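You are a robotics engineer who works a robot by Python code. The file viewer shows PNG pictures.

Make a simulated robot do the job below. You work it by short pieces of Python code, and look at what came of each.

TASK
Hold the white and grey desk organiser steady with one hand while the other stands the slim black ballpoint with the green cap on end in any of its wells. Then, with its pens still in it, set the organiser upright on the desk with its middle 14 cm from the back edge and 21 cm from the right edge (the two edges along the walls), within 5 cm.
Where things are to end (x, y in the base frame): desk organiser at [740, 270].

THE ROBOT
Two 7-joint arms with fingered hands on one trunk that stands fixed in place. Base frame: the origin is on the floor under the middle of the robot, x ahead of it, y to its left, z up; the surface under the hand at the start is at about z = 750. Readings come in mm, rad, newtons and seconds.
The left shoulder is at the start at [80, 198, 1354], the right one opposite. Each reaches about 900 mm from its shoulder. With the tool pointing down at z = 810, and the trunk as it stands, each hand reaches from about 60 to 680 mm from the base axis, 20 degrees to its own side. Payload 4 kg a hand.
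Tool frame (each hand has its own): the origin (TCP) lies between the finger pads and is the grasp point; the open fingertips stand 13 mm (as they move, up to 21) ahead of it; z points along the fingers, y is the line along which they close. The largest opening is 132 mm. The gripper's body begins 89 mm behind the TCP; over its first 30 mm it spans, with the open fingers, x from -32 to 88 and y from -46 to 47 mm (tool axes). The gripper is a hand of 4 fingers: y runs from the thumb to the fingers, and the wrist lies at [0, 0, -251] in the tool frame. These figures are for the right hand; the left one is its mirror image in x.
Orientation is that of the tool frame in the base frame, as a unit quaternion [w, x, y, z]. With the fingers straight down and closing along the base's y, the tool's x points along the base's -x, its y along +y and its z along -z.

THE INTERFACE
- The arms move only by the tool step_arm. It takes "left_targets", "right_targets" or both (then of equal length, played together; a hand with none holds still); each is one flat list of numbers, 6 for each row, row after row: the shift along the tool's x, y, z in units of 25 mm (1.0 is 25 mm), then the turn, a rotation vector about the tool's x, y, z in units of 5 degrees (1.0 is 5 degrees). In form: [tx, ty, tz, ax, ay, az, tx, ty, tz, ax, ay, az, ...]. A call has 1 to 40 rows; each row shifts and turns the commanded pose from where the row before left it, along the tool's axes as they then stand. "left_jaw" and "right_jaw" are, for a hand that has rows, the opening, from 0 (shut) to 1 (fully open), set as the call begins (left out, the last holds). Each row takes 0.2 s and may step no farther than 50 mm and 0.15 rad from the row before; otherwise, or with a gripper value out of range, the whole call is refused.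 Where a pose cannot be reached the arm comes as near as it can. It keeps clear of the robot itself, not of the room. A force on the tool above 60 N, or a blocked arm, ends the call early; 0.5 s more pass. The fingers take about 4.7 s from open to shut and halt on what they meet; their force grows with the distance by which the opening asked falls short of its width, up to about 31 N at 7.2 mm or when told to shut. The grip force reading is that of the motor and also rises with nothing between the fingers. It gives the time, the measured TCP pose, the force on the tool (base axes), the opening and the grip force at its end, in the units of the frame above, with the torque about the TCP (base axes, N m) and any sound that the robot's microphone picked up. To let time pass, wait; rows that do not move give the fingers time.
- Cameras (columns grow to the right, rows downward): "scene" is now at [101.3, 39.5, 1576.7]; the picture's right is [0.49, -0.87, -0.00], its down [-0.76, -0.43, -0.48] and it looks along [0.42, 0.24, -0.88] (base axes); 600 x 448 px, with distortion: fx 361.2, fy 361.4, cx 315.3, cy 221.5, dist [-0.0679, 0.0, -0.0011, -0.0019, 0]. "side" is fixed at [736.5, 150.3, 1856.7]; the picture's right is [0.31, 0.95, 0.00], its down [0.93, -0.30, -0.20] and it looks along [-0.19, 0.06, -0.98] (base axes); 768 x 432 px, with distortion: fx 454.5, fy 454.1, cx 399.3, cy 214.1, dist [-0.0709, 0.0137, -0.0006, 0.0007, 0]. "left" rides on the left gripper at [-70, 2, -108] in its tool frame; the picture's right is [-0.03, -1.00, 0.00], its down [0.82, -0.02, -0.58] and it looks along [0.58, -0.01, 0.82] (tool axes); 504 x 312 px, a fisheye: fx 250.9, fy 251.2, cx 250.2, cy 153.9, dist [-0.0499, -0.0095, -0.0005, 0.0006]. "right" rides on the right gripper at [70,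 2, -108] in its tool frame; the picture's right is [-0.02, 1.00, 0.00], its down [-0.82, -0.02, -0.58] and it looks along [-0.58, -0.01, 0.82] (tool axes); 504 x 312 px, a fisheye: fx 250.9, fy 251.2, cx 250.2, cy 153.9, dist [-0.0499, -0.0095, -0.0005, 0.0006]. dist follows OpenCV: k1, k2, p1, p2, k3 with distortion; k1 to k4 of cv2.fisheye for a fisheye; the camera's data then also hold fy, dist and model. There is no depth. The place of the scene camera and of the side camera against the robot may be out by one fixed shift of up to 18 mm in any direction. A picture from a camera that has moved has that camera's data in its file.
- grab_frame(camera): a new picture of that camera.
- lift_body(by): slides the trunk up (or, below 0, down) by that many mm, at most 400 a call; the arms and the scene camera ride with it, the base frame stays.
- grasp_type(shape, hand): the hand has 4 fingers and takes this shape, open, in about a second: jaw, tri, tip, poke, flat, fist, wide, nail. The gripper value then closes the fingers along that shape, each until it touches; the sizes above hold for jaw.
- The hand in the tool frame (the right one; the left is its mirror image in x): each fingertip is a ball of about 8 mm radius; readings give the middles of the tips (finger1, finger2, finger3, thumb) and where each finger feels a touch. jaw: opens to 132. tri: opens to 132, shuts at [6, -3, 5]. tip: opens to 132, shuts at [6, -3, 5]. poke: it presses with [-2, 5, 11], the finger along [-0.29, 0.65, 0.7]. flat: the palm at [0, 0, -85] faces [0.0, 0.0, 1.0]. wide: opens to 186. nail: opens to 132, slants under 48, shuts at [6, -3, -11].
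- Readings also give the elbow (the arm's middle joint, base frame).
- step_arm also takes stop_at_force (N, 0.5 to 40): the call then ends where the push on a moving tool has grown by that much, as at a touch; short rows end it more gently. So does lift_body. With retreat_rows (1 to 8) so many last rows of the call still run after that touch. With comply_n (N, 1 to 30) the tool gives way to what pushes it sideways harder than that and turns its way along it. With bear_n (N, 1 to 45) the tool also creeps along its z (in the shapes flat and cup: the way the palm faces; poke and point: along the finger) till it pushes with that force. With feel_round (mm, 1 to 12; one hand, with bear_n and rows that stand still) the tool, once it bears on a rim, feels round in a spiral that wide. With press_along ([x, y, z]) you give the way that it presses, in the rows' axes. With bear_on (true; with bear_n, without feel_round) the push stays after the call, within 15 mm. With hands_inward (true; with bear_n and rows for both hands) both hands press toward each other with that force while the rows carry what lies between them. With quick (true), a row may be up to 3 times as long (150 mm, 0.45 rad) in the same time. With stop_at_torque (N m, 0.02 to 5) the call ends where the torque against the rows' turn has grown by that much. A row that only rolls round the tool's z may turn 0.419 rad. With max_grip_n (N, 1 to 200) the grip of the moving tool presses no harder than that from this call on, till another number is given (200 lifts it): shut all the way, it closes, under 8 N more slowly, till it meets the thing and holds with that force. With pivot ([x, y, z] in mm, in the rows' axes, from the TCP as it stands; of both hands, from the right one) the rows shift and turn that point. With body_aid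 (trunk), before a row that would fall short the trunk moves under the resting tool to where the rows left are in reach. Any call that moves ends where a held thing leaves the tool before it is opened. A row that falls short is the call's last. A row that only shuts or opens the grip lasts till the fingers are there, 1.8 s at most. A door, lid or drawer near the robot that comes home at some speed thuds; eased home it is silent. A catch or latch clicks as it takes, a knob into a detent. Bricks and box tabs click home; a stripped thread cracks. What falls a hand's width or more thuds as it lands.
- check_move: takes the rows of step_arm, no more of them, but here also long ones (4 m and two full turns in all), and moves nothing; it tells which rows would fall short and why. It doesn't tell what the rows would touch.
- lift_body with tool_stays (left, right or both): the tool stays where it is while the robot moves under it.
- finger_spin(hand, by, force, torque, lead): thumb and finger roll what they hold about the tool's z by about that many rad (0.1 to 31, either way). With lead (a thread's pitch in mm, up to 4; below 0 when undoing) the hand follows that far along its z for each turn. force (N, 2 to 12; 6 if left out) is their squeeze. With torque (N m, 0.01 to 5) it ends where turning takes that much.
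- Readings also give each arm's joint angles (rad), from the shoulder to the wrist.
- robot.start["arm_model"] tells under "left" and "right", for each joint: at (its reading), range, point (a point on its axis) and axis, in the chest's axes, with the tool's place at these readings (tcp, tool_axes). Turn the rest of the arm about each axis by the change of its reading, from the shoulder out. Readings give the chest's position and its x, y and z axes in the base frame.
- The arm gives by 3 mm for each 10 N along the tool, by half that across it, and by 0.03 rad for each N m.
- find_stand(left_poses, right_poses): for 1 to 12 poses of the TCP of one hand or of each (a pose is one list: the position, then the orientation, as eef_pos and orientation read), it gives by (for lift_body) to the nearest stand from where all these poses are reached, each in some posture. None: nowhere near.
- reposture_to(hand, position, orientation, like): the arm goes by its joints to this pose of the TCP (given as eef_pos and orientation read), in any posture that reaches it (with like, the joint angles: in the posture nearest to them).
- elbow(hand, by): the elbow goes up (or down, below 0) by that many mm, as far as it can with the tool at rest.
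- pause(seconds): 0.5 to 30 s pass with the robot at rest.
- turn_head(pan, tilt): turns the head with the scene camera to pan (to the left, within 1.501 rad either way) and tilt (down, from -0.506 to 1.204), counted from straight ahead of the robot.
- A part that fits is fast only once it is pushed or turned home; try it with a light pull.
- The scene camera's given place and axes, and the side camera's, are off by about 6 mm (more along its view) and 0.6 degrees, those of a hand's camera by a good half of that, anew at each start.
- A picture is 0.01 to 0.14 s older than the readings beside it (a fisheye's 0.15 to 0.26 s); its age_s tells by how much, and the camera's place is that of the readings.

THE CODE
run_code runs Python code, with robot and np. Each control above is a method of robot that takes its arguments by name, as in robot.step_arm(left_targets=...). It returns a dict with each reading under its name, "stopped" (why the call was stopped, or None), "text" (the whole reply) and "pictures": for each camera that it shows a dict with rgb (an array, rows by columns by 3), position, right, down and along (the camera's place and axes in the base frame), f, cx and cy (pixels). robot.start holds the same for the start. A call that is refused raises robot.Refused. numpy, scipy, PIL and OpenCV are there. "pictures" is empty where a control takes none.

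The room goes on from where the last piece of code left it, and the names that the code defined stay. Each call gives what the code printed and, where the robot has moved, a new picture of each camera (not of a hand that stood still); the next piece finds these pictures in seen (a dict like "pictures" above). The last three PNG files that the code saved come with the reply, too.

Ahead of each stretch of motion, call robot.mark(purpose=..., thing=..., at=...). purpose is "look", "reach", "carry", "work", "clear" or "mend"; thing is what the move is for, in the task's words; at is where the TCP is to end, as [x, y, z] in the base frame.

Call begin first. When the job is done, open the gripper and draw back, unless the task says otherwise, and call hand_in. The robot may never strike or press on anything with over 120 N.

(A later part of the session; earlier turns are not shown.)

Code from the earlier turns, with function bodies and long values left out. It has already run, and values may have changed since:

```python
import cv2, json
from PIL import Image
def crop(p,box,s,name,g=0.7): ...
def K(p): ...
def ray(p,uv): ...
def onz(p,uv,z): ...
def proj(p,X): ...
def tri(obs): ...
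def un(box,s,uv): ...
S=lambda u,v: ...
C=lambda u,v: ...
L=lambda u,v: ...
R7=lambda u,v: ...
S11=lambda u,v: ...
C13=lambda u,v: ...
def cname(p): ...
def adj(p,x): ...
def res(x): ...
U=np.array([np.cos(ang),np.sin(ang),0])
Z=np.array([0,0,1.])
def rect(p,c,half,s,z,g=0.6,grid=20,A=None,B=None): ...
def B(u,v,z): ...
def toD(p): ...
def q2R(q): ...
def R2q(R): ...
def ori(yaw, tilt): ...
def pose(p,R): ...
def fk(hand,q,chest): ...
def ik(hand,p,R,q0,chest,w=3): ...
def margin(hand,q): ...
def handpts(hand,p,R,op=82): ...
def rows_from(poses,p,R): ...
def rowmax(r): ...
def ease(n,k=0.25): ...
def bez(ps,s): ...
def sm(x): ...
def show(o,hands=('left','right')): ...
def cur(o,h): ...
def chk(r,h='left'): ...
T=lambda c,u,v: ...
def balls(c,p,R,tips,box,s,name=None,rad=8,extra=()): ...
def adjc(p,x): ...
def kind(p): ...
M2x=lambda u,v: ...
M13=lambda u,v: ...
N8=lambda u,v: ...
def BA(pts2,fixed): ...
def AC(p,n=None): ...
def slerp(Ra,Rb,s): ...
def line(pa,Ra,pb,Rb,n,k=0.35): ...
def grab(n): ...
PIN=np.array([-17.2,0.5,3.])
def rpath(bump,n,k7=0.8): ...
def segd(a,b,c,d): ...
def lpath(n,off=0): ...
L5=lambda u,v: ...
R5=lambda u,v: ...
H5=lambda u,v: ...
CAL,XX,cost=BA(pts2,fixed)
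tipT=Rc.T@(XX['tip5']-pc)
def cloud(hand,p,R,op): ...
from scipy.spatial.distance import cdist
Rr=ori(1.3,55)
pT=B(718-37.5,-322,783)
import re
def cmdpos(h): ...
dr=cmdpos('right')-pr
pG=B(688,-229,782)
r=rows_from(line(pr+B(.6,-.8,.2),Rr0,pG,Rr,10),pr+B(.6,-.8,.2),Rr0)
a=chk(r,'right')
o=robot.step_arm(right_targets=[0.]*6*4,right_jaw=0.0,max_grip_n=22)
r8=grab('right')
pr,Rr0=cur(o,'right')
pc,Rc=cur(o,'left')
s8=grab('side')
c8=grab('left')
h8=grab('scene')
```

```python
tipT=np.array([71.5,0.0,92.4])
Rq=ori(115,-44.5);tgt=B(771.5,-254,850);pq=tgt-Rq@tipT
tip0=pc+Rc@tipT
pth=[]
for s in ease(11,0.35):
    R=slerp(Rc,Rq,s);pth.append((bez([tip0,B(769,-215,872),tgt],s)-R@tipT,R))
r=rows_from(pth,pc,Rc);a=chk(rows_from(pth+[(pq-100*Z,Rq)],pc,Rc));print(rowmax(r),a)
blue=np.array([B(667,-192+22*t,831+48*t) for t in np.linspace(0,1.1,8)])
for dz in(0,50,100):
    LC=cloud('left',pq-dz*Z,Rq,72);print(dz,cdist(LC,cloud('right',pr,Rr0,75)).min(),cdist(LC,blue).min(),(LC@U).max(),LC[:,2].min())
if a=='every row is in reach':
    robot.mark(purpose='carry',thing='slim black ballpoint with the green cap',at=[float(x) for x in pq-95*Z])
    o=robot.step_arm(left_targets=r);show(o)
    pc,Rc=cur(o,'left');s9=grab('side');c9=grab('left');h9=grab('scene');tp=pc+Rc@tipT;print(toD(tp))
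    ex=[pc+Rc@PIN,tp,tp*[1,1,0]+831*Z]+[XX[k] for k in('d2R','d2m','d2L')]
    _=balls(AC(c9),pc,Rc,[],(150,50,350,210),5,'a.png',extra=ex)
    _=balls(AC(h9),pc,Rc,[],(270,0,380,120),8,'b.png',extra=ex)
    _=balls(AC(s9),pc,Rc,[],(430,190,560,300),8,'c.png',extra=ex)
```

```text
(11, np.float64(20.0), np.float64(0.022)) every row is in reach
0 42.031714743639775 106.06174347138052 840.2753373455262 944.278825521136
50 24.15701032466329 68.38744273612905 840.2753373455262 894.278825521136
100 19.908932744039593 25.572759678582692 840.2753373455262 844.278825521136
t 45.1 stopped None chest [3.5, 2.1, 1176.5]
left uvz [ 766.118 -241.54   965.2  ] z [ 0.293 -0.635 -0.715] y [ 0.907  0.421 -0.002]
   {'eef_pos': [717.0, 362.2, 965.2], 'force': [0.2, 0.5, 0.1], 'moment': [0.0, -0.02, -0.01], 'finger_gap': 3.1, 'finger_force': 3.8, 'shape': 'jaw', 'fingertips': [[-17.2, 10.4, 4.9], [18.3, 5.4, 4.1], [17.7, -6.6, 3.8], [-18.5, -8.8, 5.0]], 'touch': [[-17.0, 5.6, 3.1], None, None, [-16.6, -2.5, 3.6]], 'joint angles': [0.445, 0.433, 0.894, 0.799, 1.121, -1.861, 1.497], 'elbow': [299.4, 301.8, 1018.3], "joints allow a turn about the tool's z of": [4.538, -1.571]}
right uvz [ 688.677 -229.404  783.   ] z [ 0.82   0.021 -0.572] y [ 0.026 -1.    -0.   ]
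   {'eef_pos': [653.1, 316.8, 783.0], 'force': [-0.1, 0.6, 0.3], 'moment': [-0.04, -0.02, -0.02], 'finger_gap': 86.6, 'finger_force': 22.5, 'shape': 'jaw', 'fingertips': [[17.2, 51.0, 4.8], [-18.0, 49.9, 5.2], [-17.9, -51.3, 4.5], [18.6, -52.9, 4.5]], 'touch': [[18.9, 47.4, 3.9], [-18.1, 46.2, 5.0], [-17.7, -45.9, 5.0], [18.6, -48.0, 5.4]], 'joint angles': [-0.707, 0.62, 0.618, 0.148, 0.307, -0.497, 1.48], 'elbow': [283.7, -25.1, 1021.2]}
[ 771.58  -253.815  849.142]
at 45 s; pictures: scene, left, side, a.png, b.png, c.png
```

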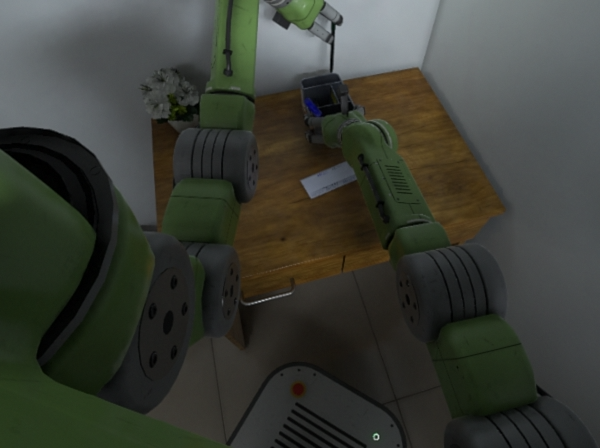

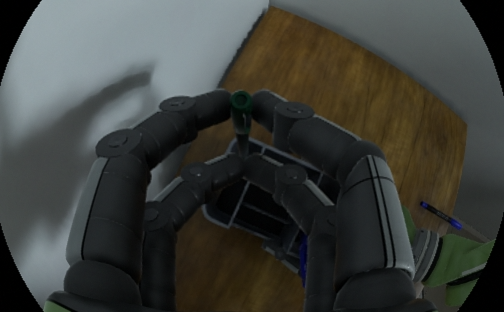

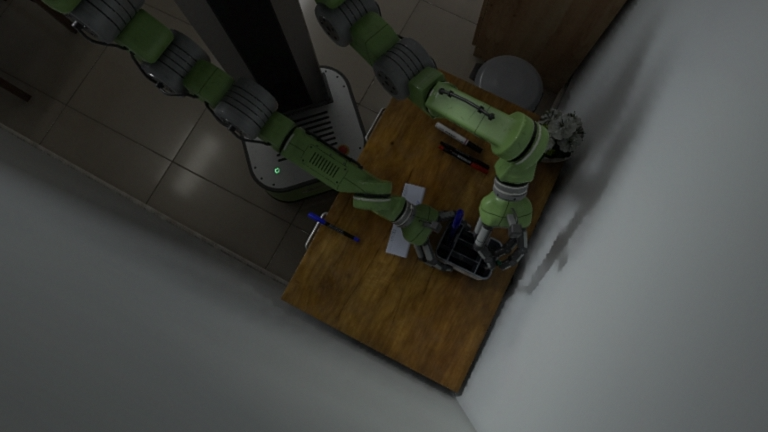

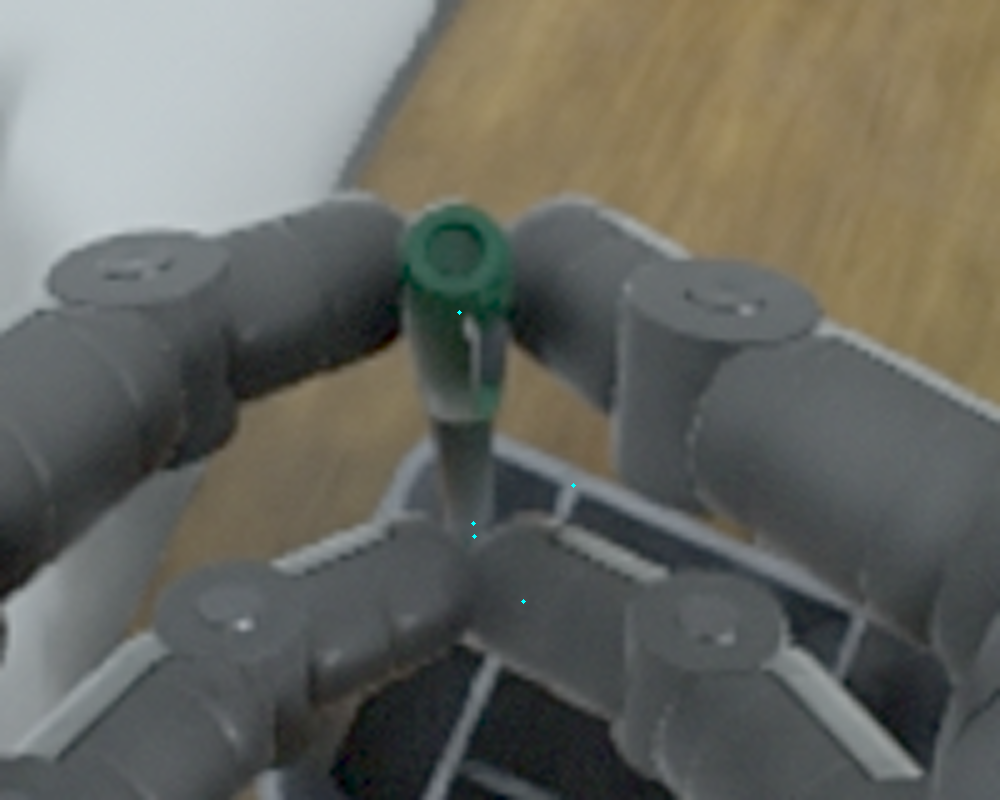

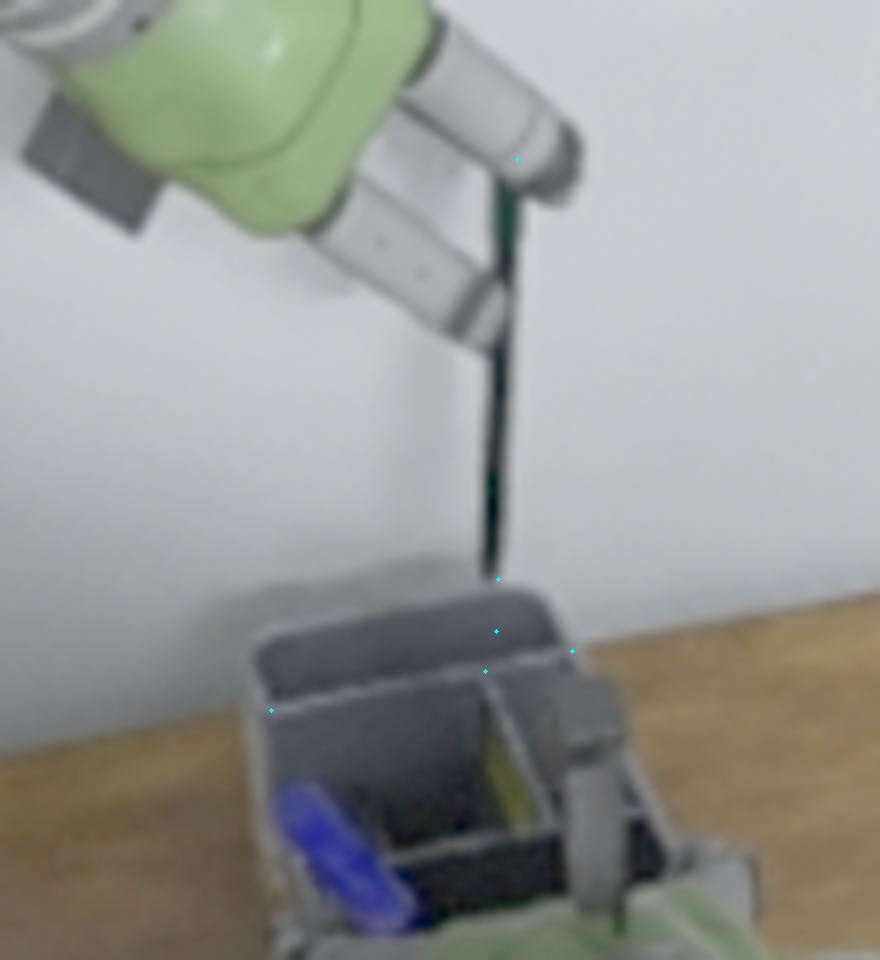

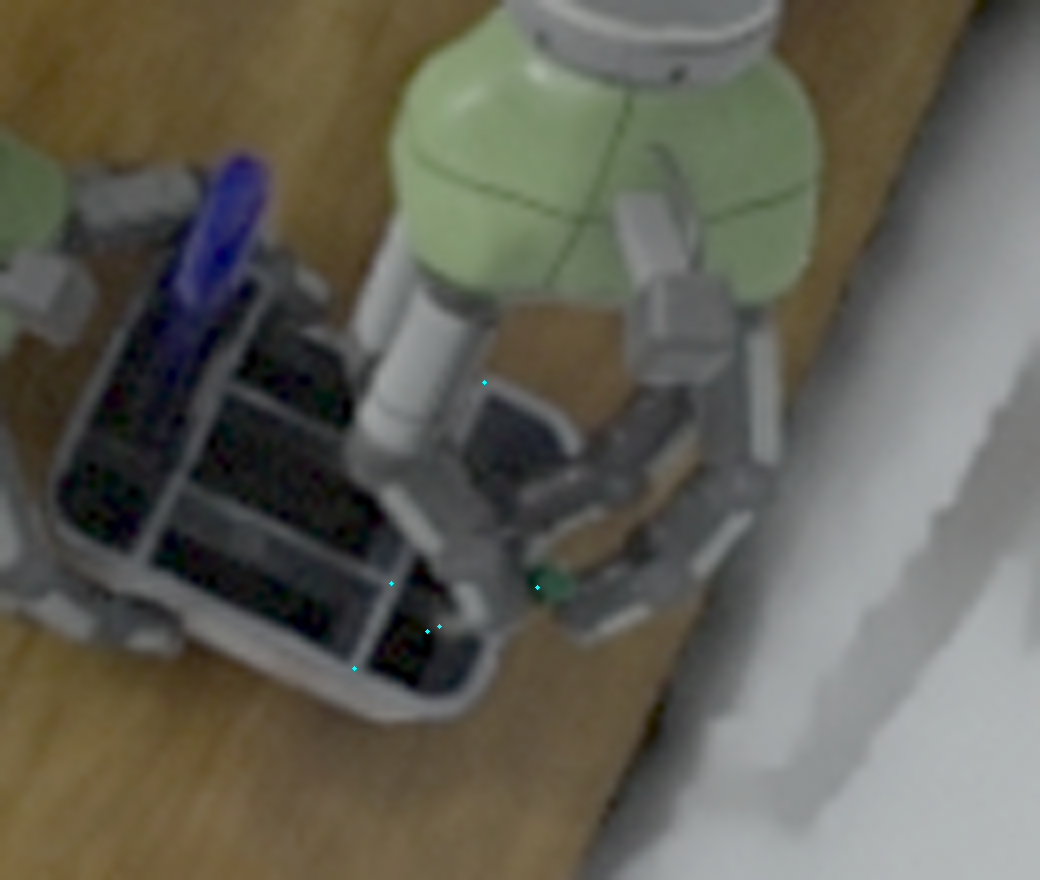

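```python
pe=pc+B(0,-1.5,-96.5)
pth=[(pc+B(0,-1.5*min(1,k/2),-96.5*k/12),Rc) for k in range(1,13)]
robot.mark(purpose='carry',thing='slim black ballpoint with the green cap',at=[float(x) for x in pe])
o=robot.step_arm(left_targets=rows_from(pth,pc,Rc),stop_at_force=2.0);show(o)
pc,Rc=cur(o,'left');s9=grab('side');c9=grab('left');h9=grab('scene');tp=pc+Rc@tipT;print(toD(tp))
ex=[pc+Rc@PIN,tp,tp*[1,1,0]+831*Z]+[XX[k] for k in('d2R','d2m','d2L')]
_=balls(AC(c9),pc,Rc,[],(100,0,400,240),4,'a.png',extra=ex)
_=balls(AC(h9),pc,Rc,[],(270,0,380,120),8,'b.png',extra=ex)
_=balls(AC(s9),pc,Rc,[],(430,190,560,300),8,'c.png',extra=ex)
```

```text
t 49.5 stopped None chest [3.4, 2.1, 1176.5]
left uvz [ 765.44  -243.952  869.2  ] z [ 0.293 -0.635 -0.715] y [ 0.907  0.421 -0.002]
   {'eef_pos': [718.2, 360.0, 869.2], 'force': [0.8, 0.7, -0.4], 'moment': [0.0, 0.0, 0.0], 'finger_gap': 3.1, 'finger_force': 4.2, 'shape': 'jaw', 'fingertips': [[-17.2, 10.4, 4.9], [18.3, 5.4, 4.1], [17.7, -6.6, 3.8], [-18.5, -8.8, 5.0]], 'touch': [[-16.8, 5.6, 3.0], None, None, [-17.3, -2.8, 2.4]], 'joint angles': [0.442, 0.349, 0.761, 0.826, 1.03, -1.639, 1.302], 'elbow': [281.8, 294.2, 979.8], "joints allow a turn about the tool's z of": [4.363, -1.745]}
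right uvz [ 688.607 -229.475  783.   ] z [ 0.82   0.021 -0.572] y [ 0.026 -1.    -0.   ]
   {'eef_pos': [653.1, 316.7, 783.0], 'force': [0.6, 0.3, -1.2], 'moment': [0.01, 0.02, 0.04], 'finger_gap': 86.6, 'finger_force': 21.6, 'shape': 'jaw', 'fingertips': [[17.2, 51.0, 4.8], [-18.0, 49.9, 5.2], [-17.9, -51.3, 4.5], [18.6, -52.9, 4.5]], 'touch': [[19.2, 46.8, 5.3], [-18.4, 46.1, 5.0], [-18.0, -45.9, 4.7], [18.4, -48.3, 5.5]], 'joint angles': [-0.707, 0.62, 0.618, 0.148, 0.307, -0.497, 1.48], 'elbow': [283.7, -25.1, 1021.2]}
[ 770.902 -256.227  753.142]
at 50 s; pictures: scene, left, side, a.png, b.png, c.png
```

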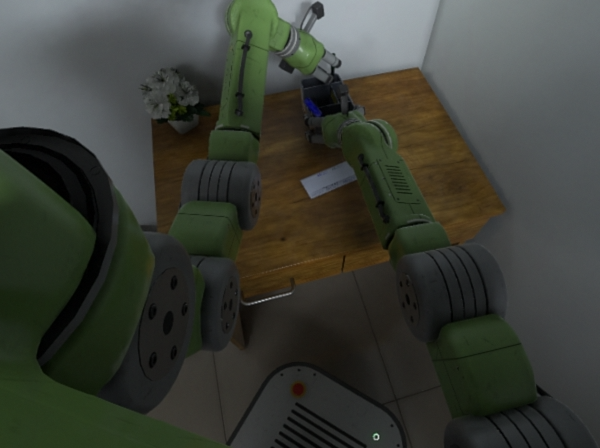

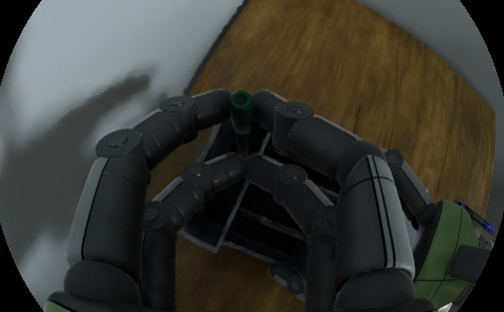

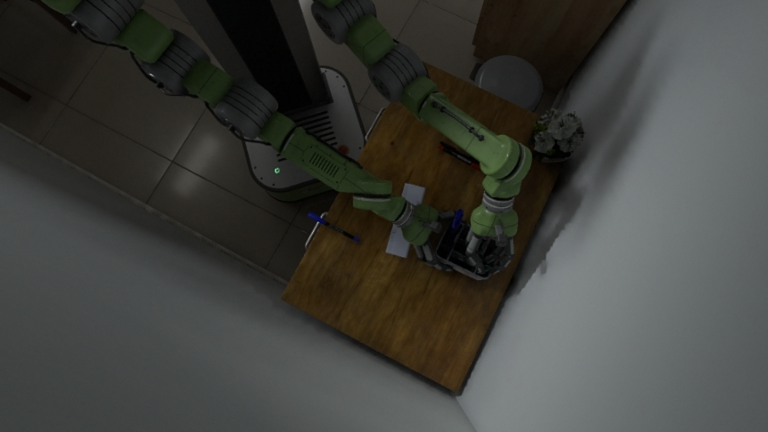

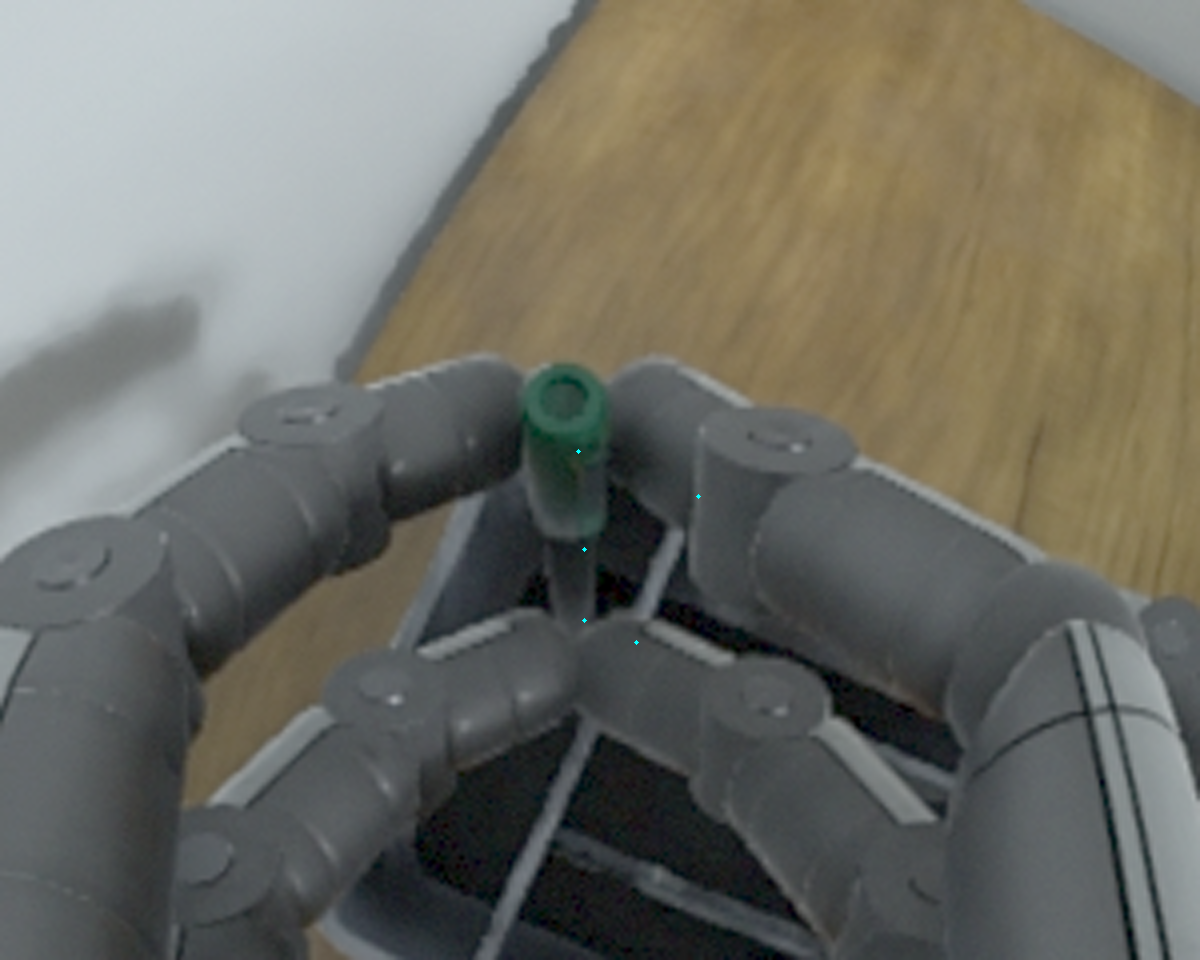

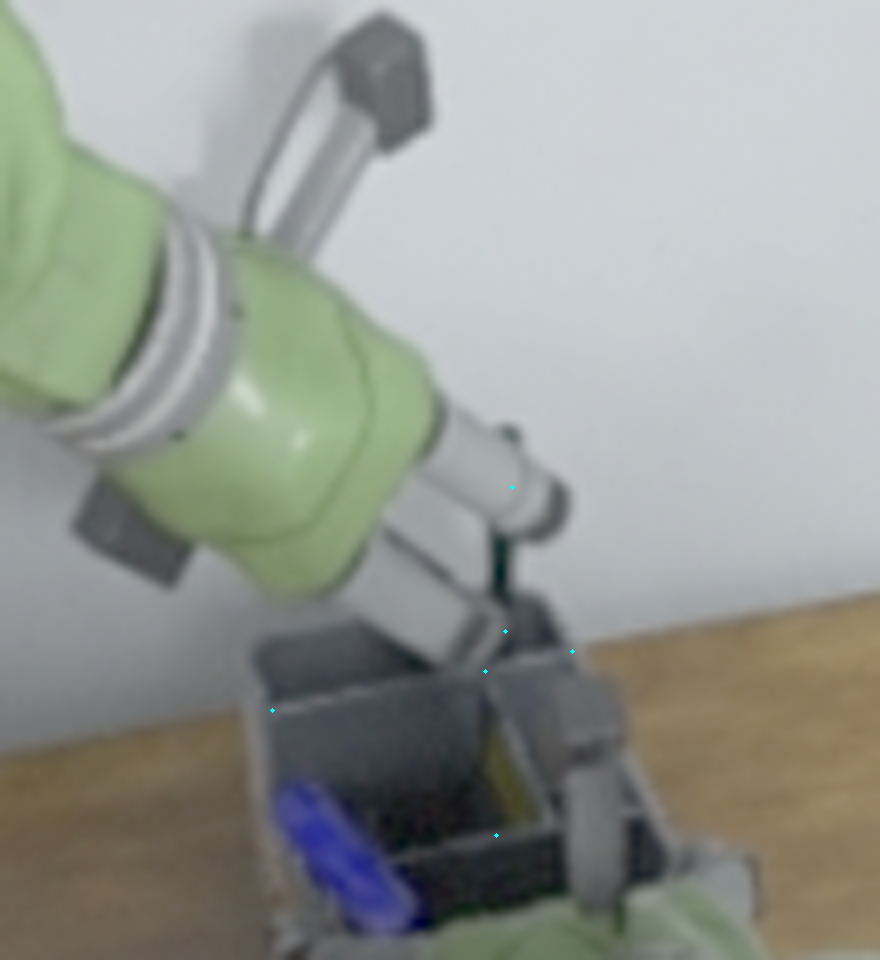

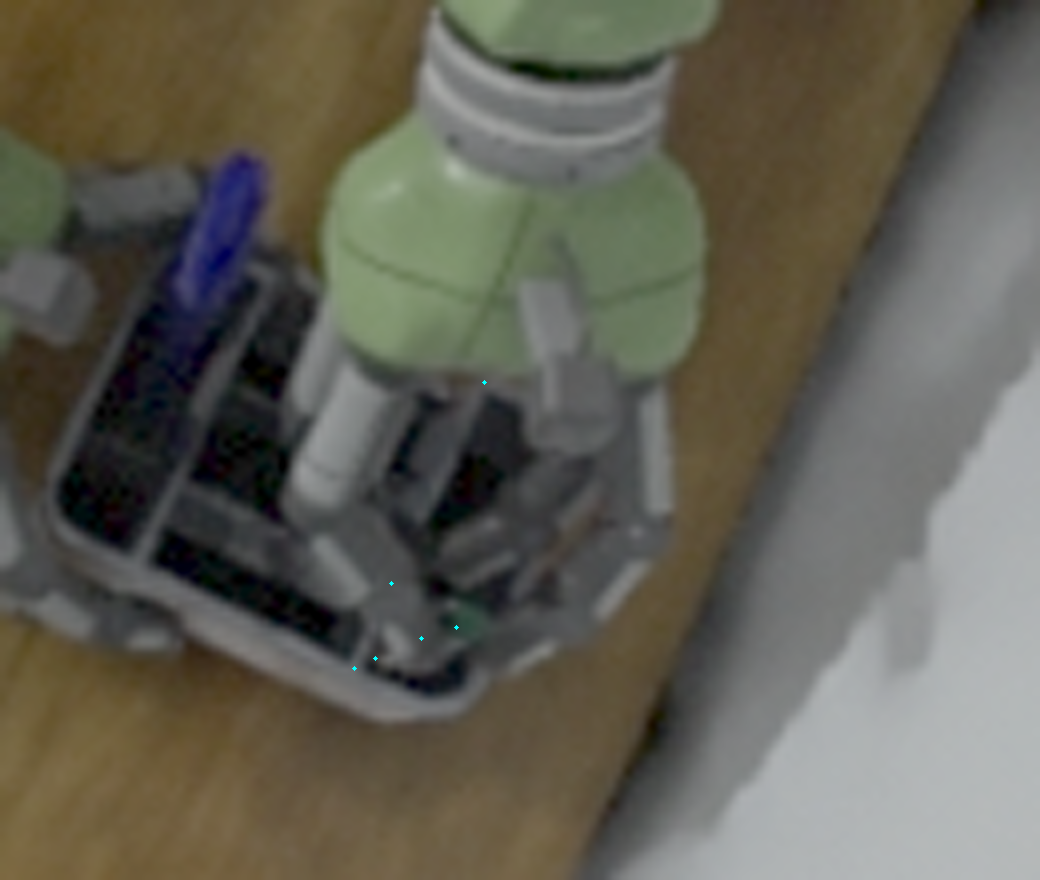

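```python
pOut=B(705,-100,1000)
robot.mark(purpose='clear',thing='slim black ballpoint with the green cap',at=[float(x) for x in pOut])
o=robot.step_arm(left_targets=[0.]*6*3,left_jaw=0.55);show(o)
pc,Rc=cur(o,'left');s9=grab('side');c9=grab('left');h9=grab('scene')
_=balls(AC(c9),pc,Rc,[],(100,0,400,312),3.4,'a.png')
_=balls(AC(h9),pc,Rc,[],(270,0,380,120),8,'b.png')
_=balls(AC(s9),pc,Rc,[],(430,190,560,300),8,'c.png')
```

```text
t 51.7 stopped None chest [3.4, 2.1, 1176.5]
left uvz [ 765.721 -243.808  869.3  ] z [ 0.293 -0.635 -0.715] y [ 0.907  0.421 -0.002]
   {'eef_pos': [718.3, 360.3, 869.3], 'force': [-0.1, 0.9, 0.8], 'mean force': [-0.1, -0.08, -0.04], 'moment': [0.05, 0.0, 0.03], 'finger_gap': 72.7, 'finger_force': 0.0, 'shape': 'jaw', 'fingertips': [[-18.4, 44.2, 5.9], [17.4, 43.9, 6.4], [18.4, -44.0, 5.0], [-17.9, -44.2, 5.5]], 'joint angles': [0.443, 0.349, 0.761, 0.826, 1.03, -1.639, 1.302], 'elbow': [281.8, 294.2, 979.8], "joints allow a turn about the tool's z of": [4.363, -1.745]}
right uvz [ 688.677 -229.404  783.   ] z [ 0.82   0.021 -0.572] y [ 0.026 -1.    -0.   ]
   {'eef_pos': [653.1, 316.8, 783.0], 'force': [0.3, 0.4, -0.3], 'mean force': [0.06, 0.06, 0.02], 'moment': [-0.05, -0.02, -0.06], 'finger_gap': 86.6, 'finger_force': 21.5, 'shape': 'jaw', 'fingertips': [[17.2, 51.0, 4.8], [-18.0, 49.9, 5.2], [-17.9, -51.3, 4.5], [18.6, -52.9, 4.5]], 'touch': [[19.4, 46.7, 5.4], [-18.3, 46.5, 5.0], [-17.5, -45.5, 5.5], [17.6, -47.6, 5.0]], 'joint angles': [-0.707, 0.62, 0.618, 0.148, 0.307, -0.497, 1.48], 'elbow': [283.7, -25.1, 1021.2]}
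at 52 s; pictures: scene, left, side, a.png, b.png, c.png
```

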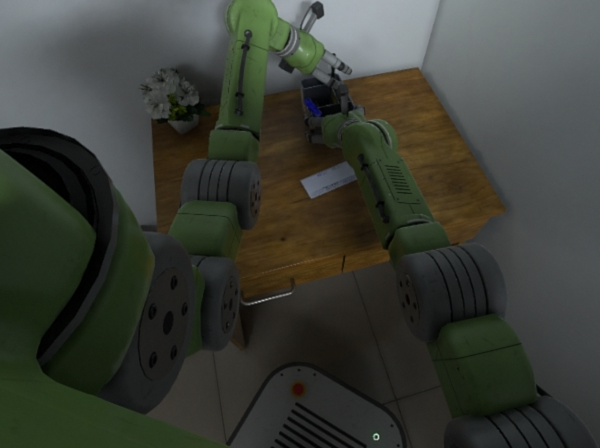

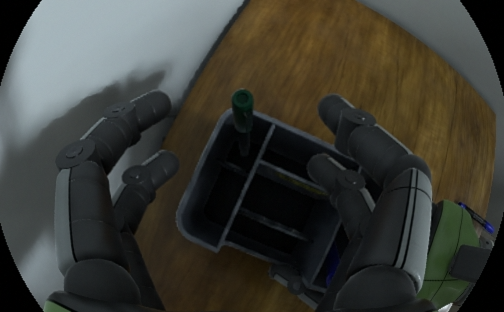

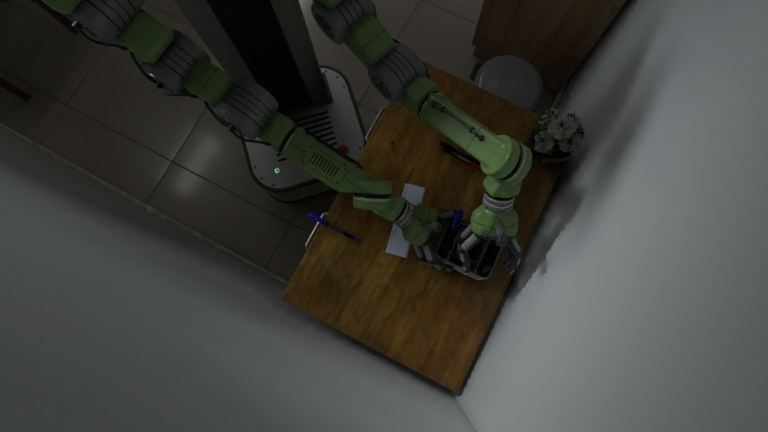

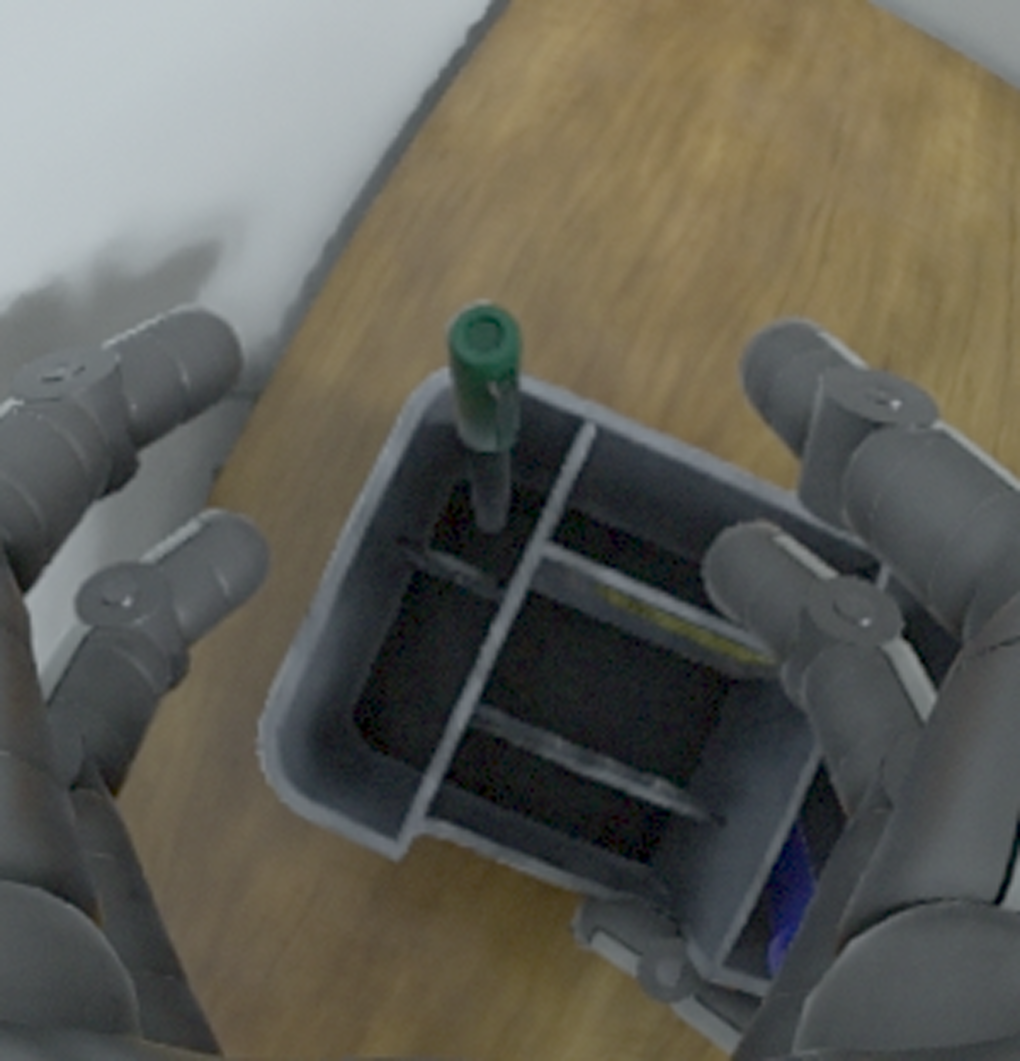

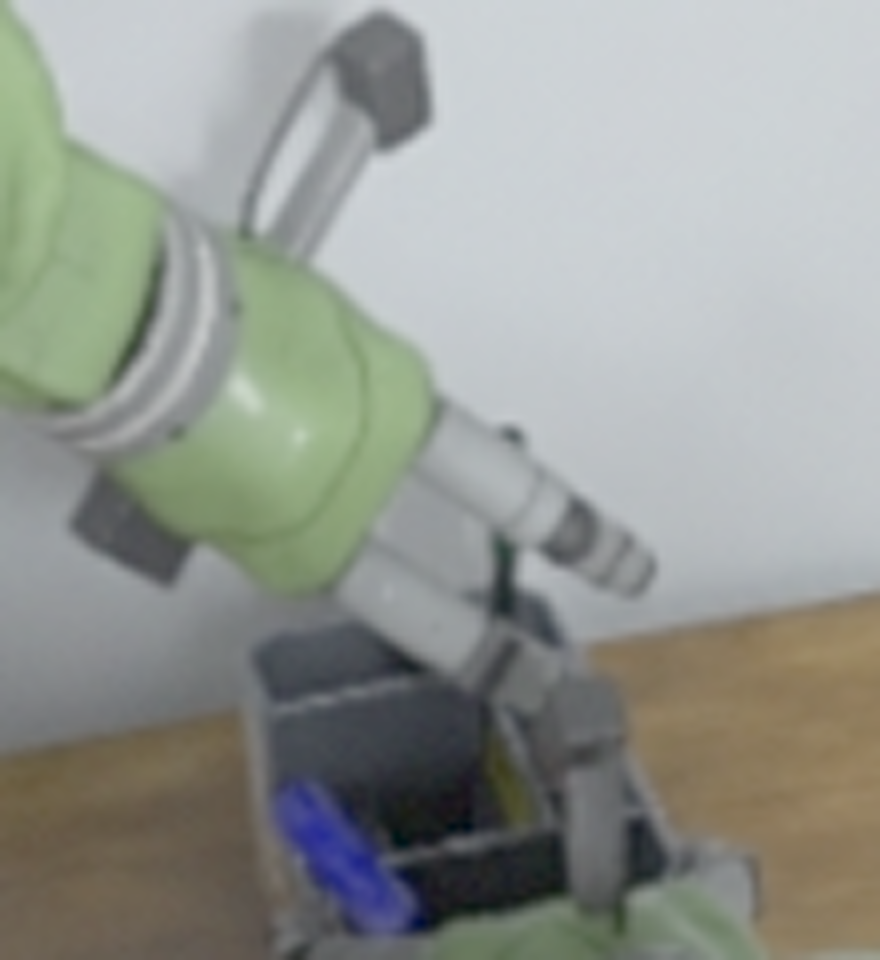

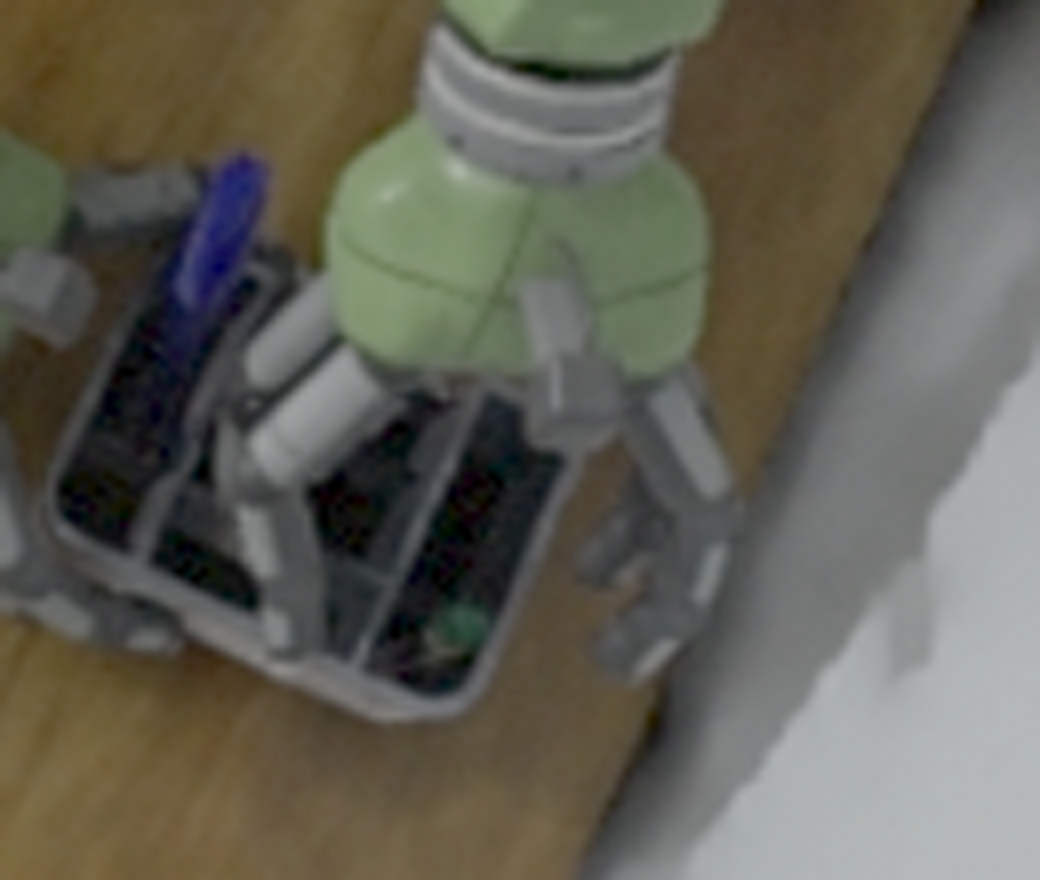

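```python
pOut=B(722,-125,990)
pth=[(bez([pc,pc+B(-4,12,95),pOut],s),Rc) for s in ease(10,0.35)]
r=rows_from(pth,pc,Rc);a=chk(r);print(rowmax(r),a,min(cdist(cloud('left',p,R,76),blue).min() for p,R in pth))
if a=='every row is in reach':
    robot.mark(purpose='clear',thing='slim black ballpoint with the green cap',at=[float(x) for x in pOut])
    o=robot.step_arm(left_targets=r);show(o)
pr,Rr0=cur(o,'right')
ctr=B(722.5,-228.8,0);goal=np.array([740,270,0.]);edge=B(858-140,-530.7+210,0);print(goal,edge)
mv=(goal+edge)/2-ctr;print(toD(mv))
print(chk(rows_from([(pr+22*Z,Rr0),(pr+22*Z+mv,Rr0),(pr+mv-3*Z,Rr0)],pr,Rr0),'right'))
```

```text
(10, np.float64(25.5), np.float64(0.0)) every row is in reach 32.356406470430784
t 54.2 stopped None chest [3.1, 2.9, 1171.8]
left uvz [ 723.39  -124.532  990.6  ] z [ 0.297 -0.632 -0.716] y [0.906 0.424 0.001]
   {'eef_pos': [604.7, 416.1, 990.6], 'force': [0.2, -0.5, 0.3], 'moment': [0.0, -0.01, -0.01], 'finger_gap': 72.8, 'finger_force': 0.0, 'shape': 'jaw', 'fingertips': [[-18.4, 44.2, 5.9], [17.4, 43.9, 6.4], [18.4, -44.0, 5.0], [-17.9, -44.2, 5.5]], 'joint angles': [0.661, 0.143, 1.196, 0.937, 1.417, -2.182, 1.611], 'elbow': [234.8, 320.8, 1000.3], "joints allow a turn about the tool's z of": [5.061, -1.571]}
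right uvz [ 688.535 -229.405  783.   ] z [ 0.82   0.021 -0.572] y [ 0.026 -1.    -0.   ]
   {'eef_pos': [653.0, 316.7, 783.0], 'force': [-0.7, -0.9, -0.7], 'moment': [-0.04, 0.0, 0.01], 'finger_gap': 86.5, 'finger_force': 22.5, 'shape': 'jaw', 'fingertips': [[17.2, 51.0, 4.8], [-18.0, 49.9, 5.2], [-17.9, -51.3, 4.5], [18.6, -52.9, 4.5]], 'touch': [[19.2, 46.7, 4.4], [-17.8, 46.2, 6.0], [-17.9, -46.4, 5.2], [17.9, -47.8, 4.6]], 'joint angles': [-0.707, 0.609, 0.635, 0.161, 0.309, -0.517, 1.491], 'elbow': [283.4, -24.1, 1015.9]}
[740. 270.   0.] [737.849 271.94    0.   ]
[ -4.408 -93.345   0.   ]
every row is in reach
at 54 s; pictures: scene, left, side
```

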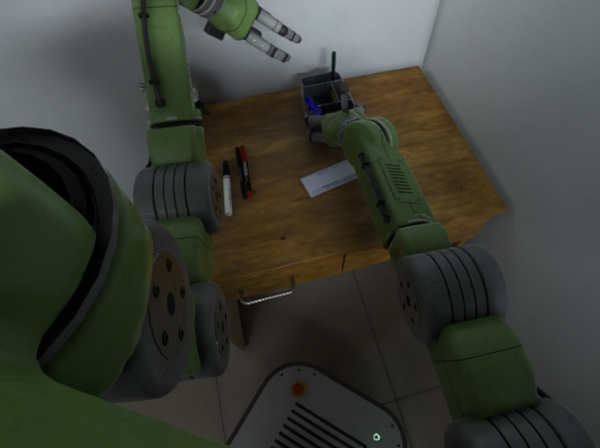

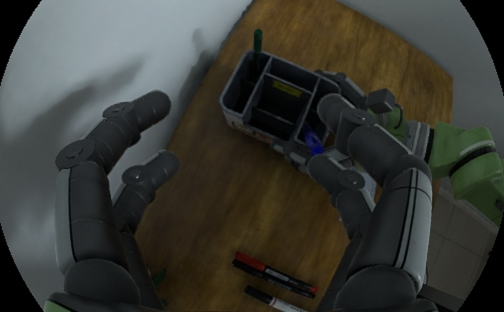

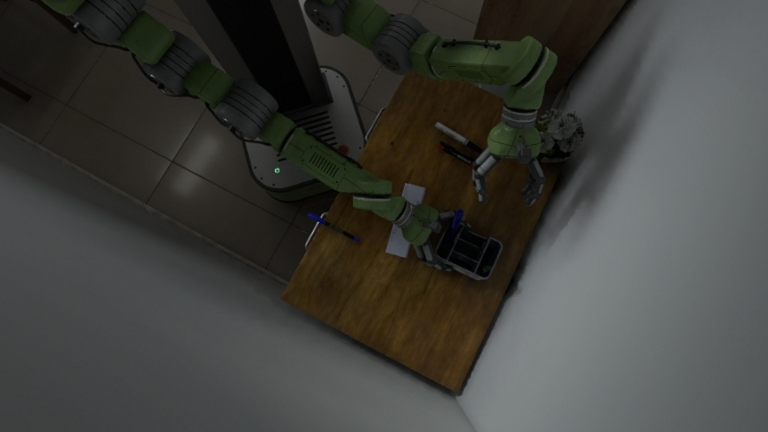

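```python
pF=pr+mv;zG=pr[2]
pth=[(bez([pr,pr+32*Z,pF+32*Z,pF+8*Z],s),Rr0) for s in ease(15,0.3)]
r=rows_from(pth,pr,Rr0);print(rowmax(r))
robot.mark(purpose='carry',thing='white and grey desk organiser',at=[float(x) for x in pF])
o=robot.step_arm(right_targets=r);show(o,['right'])
pr,Rr0=cur(o,'right');r10=grab('right');c10=grab('left')
Image.fromarray(np.vstack([balls(AC(c),pr,Rr0,[],(50,0,450,240),2.2) for c in(r8,r10)])).save('a.png')
_=balls(AC(c10),pr,Rr0,[],(200,0,400,160),5,'b.png')
```

```text
(15, np.float64(11.9), np.float64(0.0))
t 57.7 stopped None chest [3.7, 2.8, 1164.5]
right uvz [ 682.878 -321.971  790.4  ] z [ 0.818  0.021 -0.574] y [ 0.024 -1.    -0.002]
   {'eef_pos': [713.6, 246.5, 790.4], 'force': [-0.3, -0.8, -1.5], 'moment': [-0.01, 0.04, 0.03], 'finger_gap': 86.5, 'finger_force': 22.4, 'shape': 'jaw', 'fingertips': [[17.2, 51.0, 4.8], [-18.0, 49.9, 5.2], [-17.9, -51.3, 4.5], [18.6, -52.9, 4.5]], 'touch': [[18.4, 46.6, 5.3], [-18.0, 45.6, 4.8], [-18.7, -45.8, 5.2], [18.5, -47.6, 4.8]], 'joint angles': [-0.543, 0.642, 0.557, 0.267, 0.572, -0.644, 1.236], 'elbow': [310.4, -61.0, 1004.3], "joints allow a turn about the tool's z of": [1.92, -4.363]}
at 58 s; pictures: scene, right, side, a.png, b.png
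```

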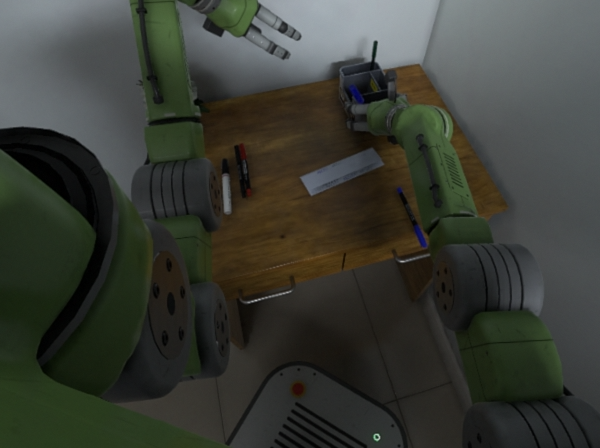

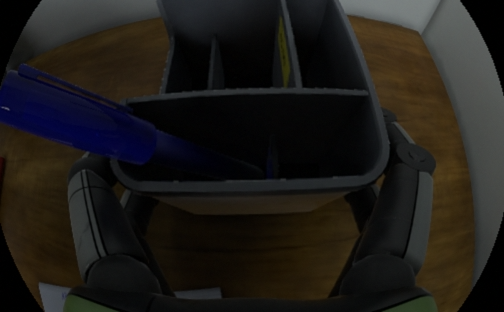

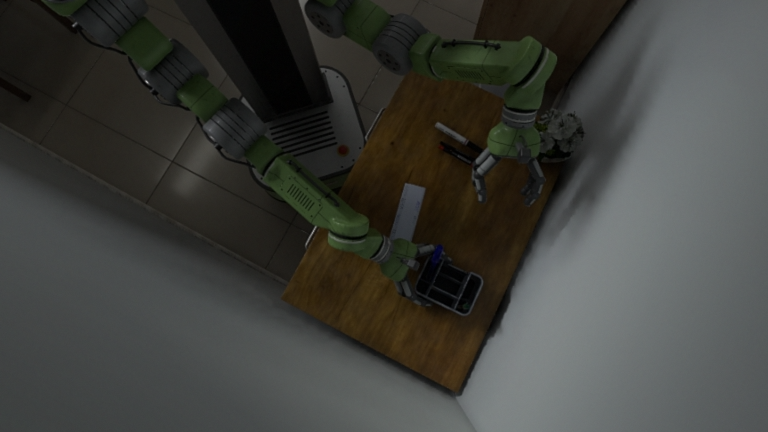

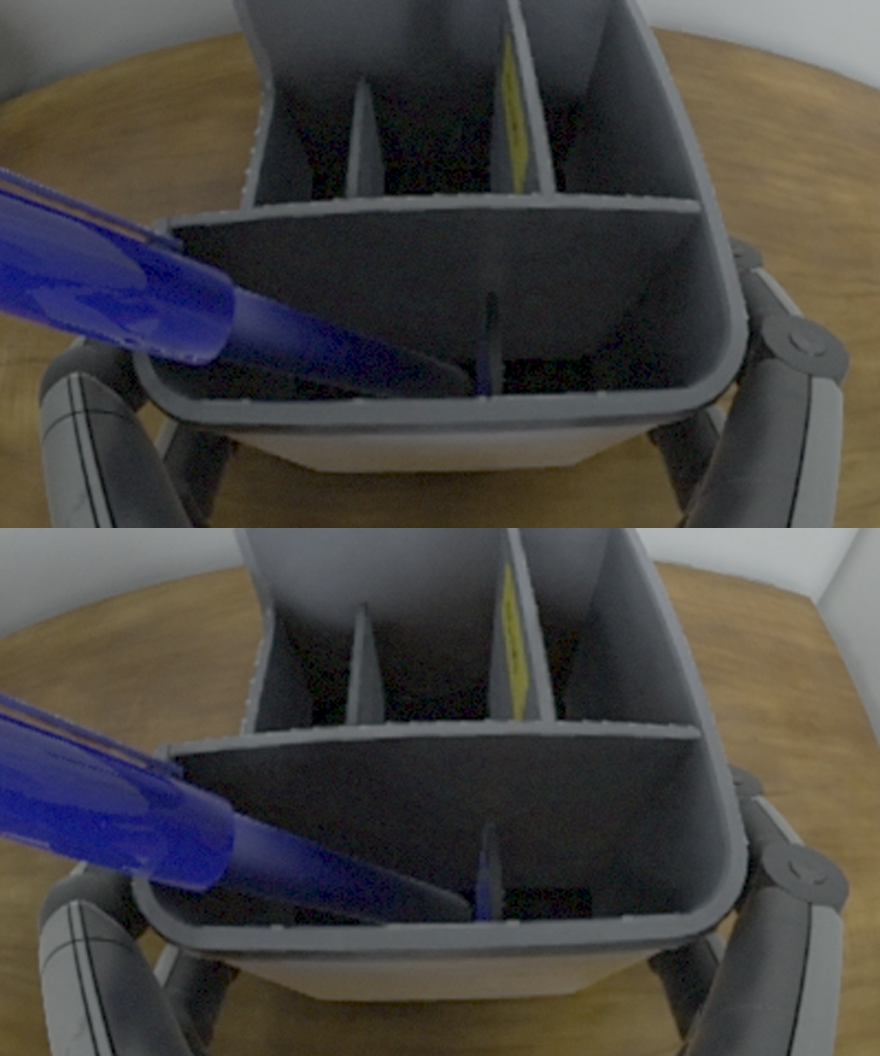

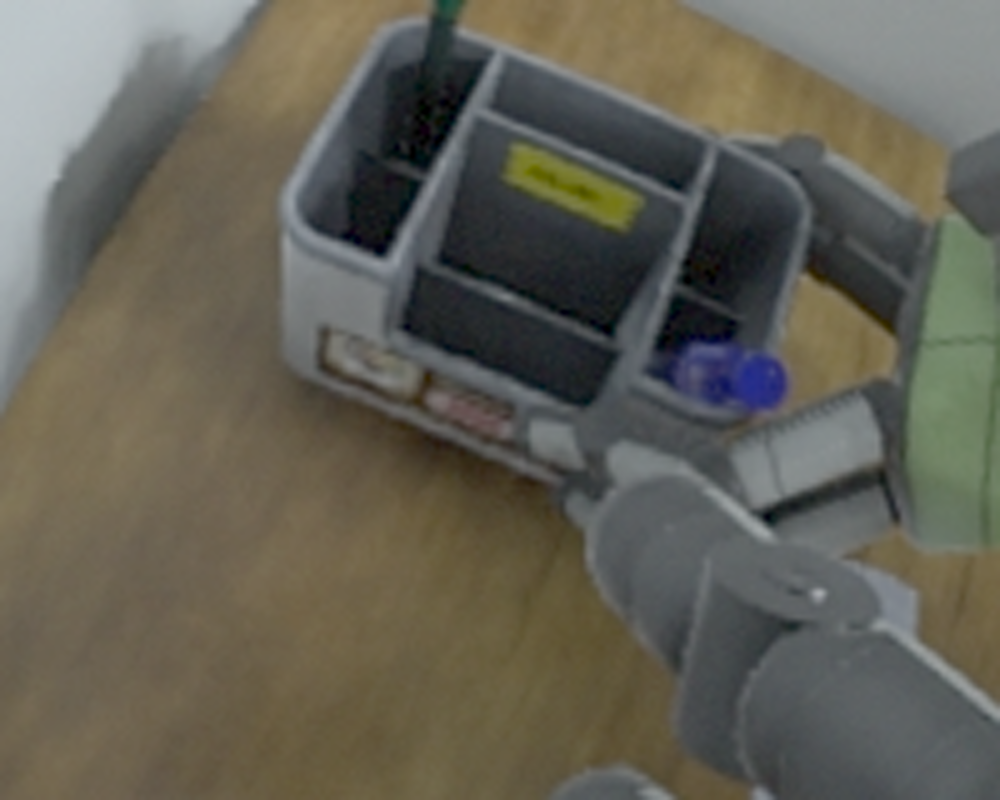

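```python
robot.mark(purpose='carry',thing='white and grey desk organiser',at=[float(x) for x in pF])
o=robot.step_arm(right_targets=rows_from([(pr-d*Z,Rr0) for d in(3,5.5,7.3,8.6)],pr,Rr0),stop_at_force=3.0);show(o,['right'])
pr,Rr0=cur(o,'right')
pB=B(565,-322,895)
if pr[2]<784.5:
    robot.mark(purpose='clear',thing='white and grey desk organiser',at=[float(x) for x in pB])
    o=robot.step_arm(right_targets=[0.]*6*3,right_jaw=1.0);show(o,['right'])
```

```text
t 59.1 stopped None chest [3.5, 2.6, 1164.5]
right uvz [ 682.892 -323.102  783.2  ] z [ 0.82   0.021 -0.572] y [ 0.024 -1.    -0.001]
   {'eef_pos': [714.4, 245.7, 783.2], 'force': [0.6, -0.2, -1.5], 'moment': [-0.03, -0.02, 0.02], 'finger_gap': 86.5, 'finger_force': 21.4, 'shape': 'jaw', 'fingertips': [[17.2, 51.0, 4.8], [-18.0, 49.9, 5.2], [-17.9, -51.3, 4.5], [18.6, -52.9, 4.5]], 'touch': [[18.9, 47.2, 4.7], [-18.1, 46.1, 4.6], [-18.3, -46.3, 5.2], [17.9, -47.2, 5.4]], 'joint angles': [-0.543, 0.651, 0.527, 0.269, 0.579, -0.621, 1.216], 'elbow': [311.9, -57.6, 999.4], "joints allow a turn about the tool's z of": [1.92, -4.363]}
t 61.1 stopped None chest [3.4, 2.6, 1164.5]
right uvz [ 682.677 -322.893  783.2  ] z [ 0.82   0.021 -0.572] y [ 0.024 -1.    -0.001]
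   {'eef_pos': [714.1, 245.7, 783.2], 'force': [0.5, 0.0, -0.1], 'mean force': [0.17, 0.06, -0.07], 'moment': [-0.03, 0.0, 0.01], 'finger_gap': 132.0, 'finger_force': 0.2, 'shape': 'jaw', 'fingertips': [[18.0, 72.9, 4.2], [-18.0, 74.4, 4.7], [-18.2, -73.9, 4.2], [18.1, -73.3, 6.3]], 'joint angles': [-0.543, 0.651, 0.529, 0.269, 0.579, -0.621, 1.216], 'elbow': [311.9, -57.6, 999.4], "joints allow a turn about the tool's z of": [1.92, -4.363]}
at 61 s; pictures: scene, right, side
```

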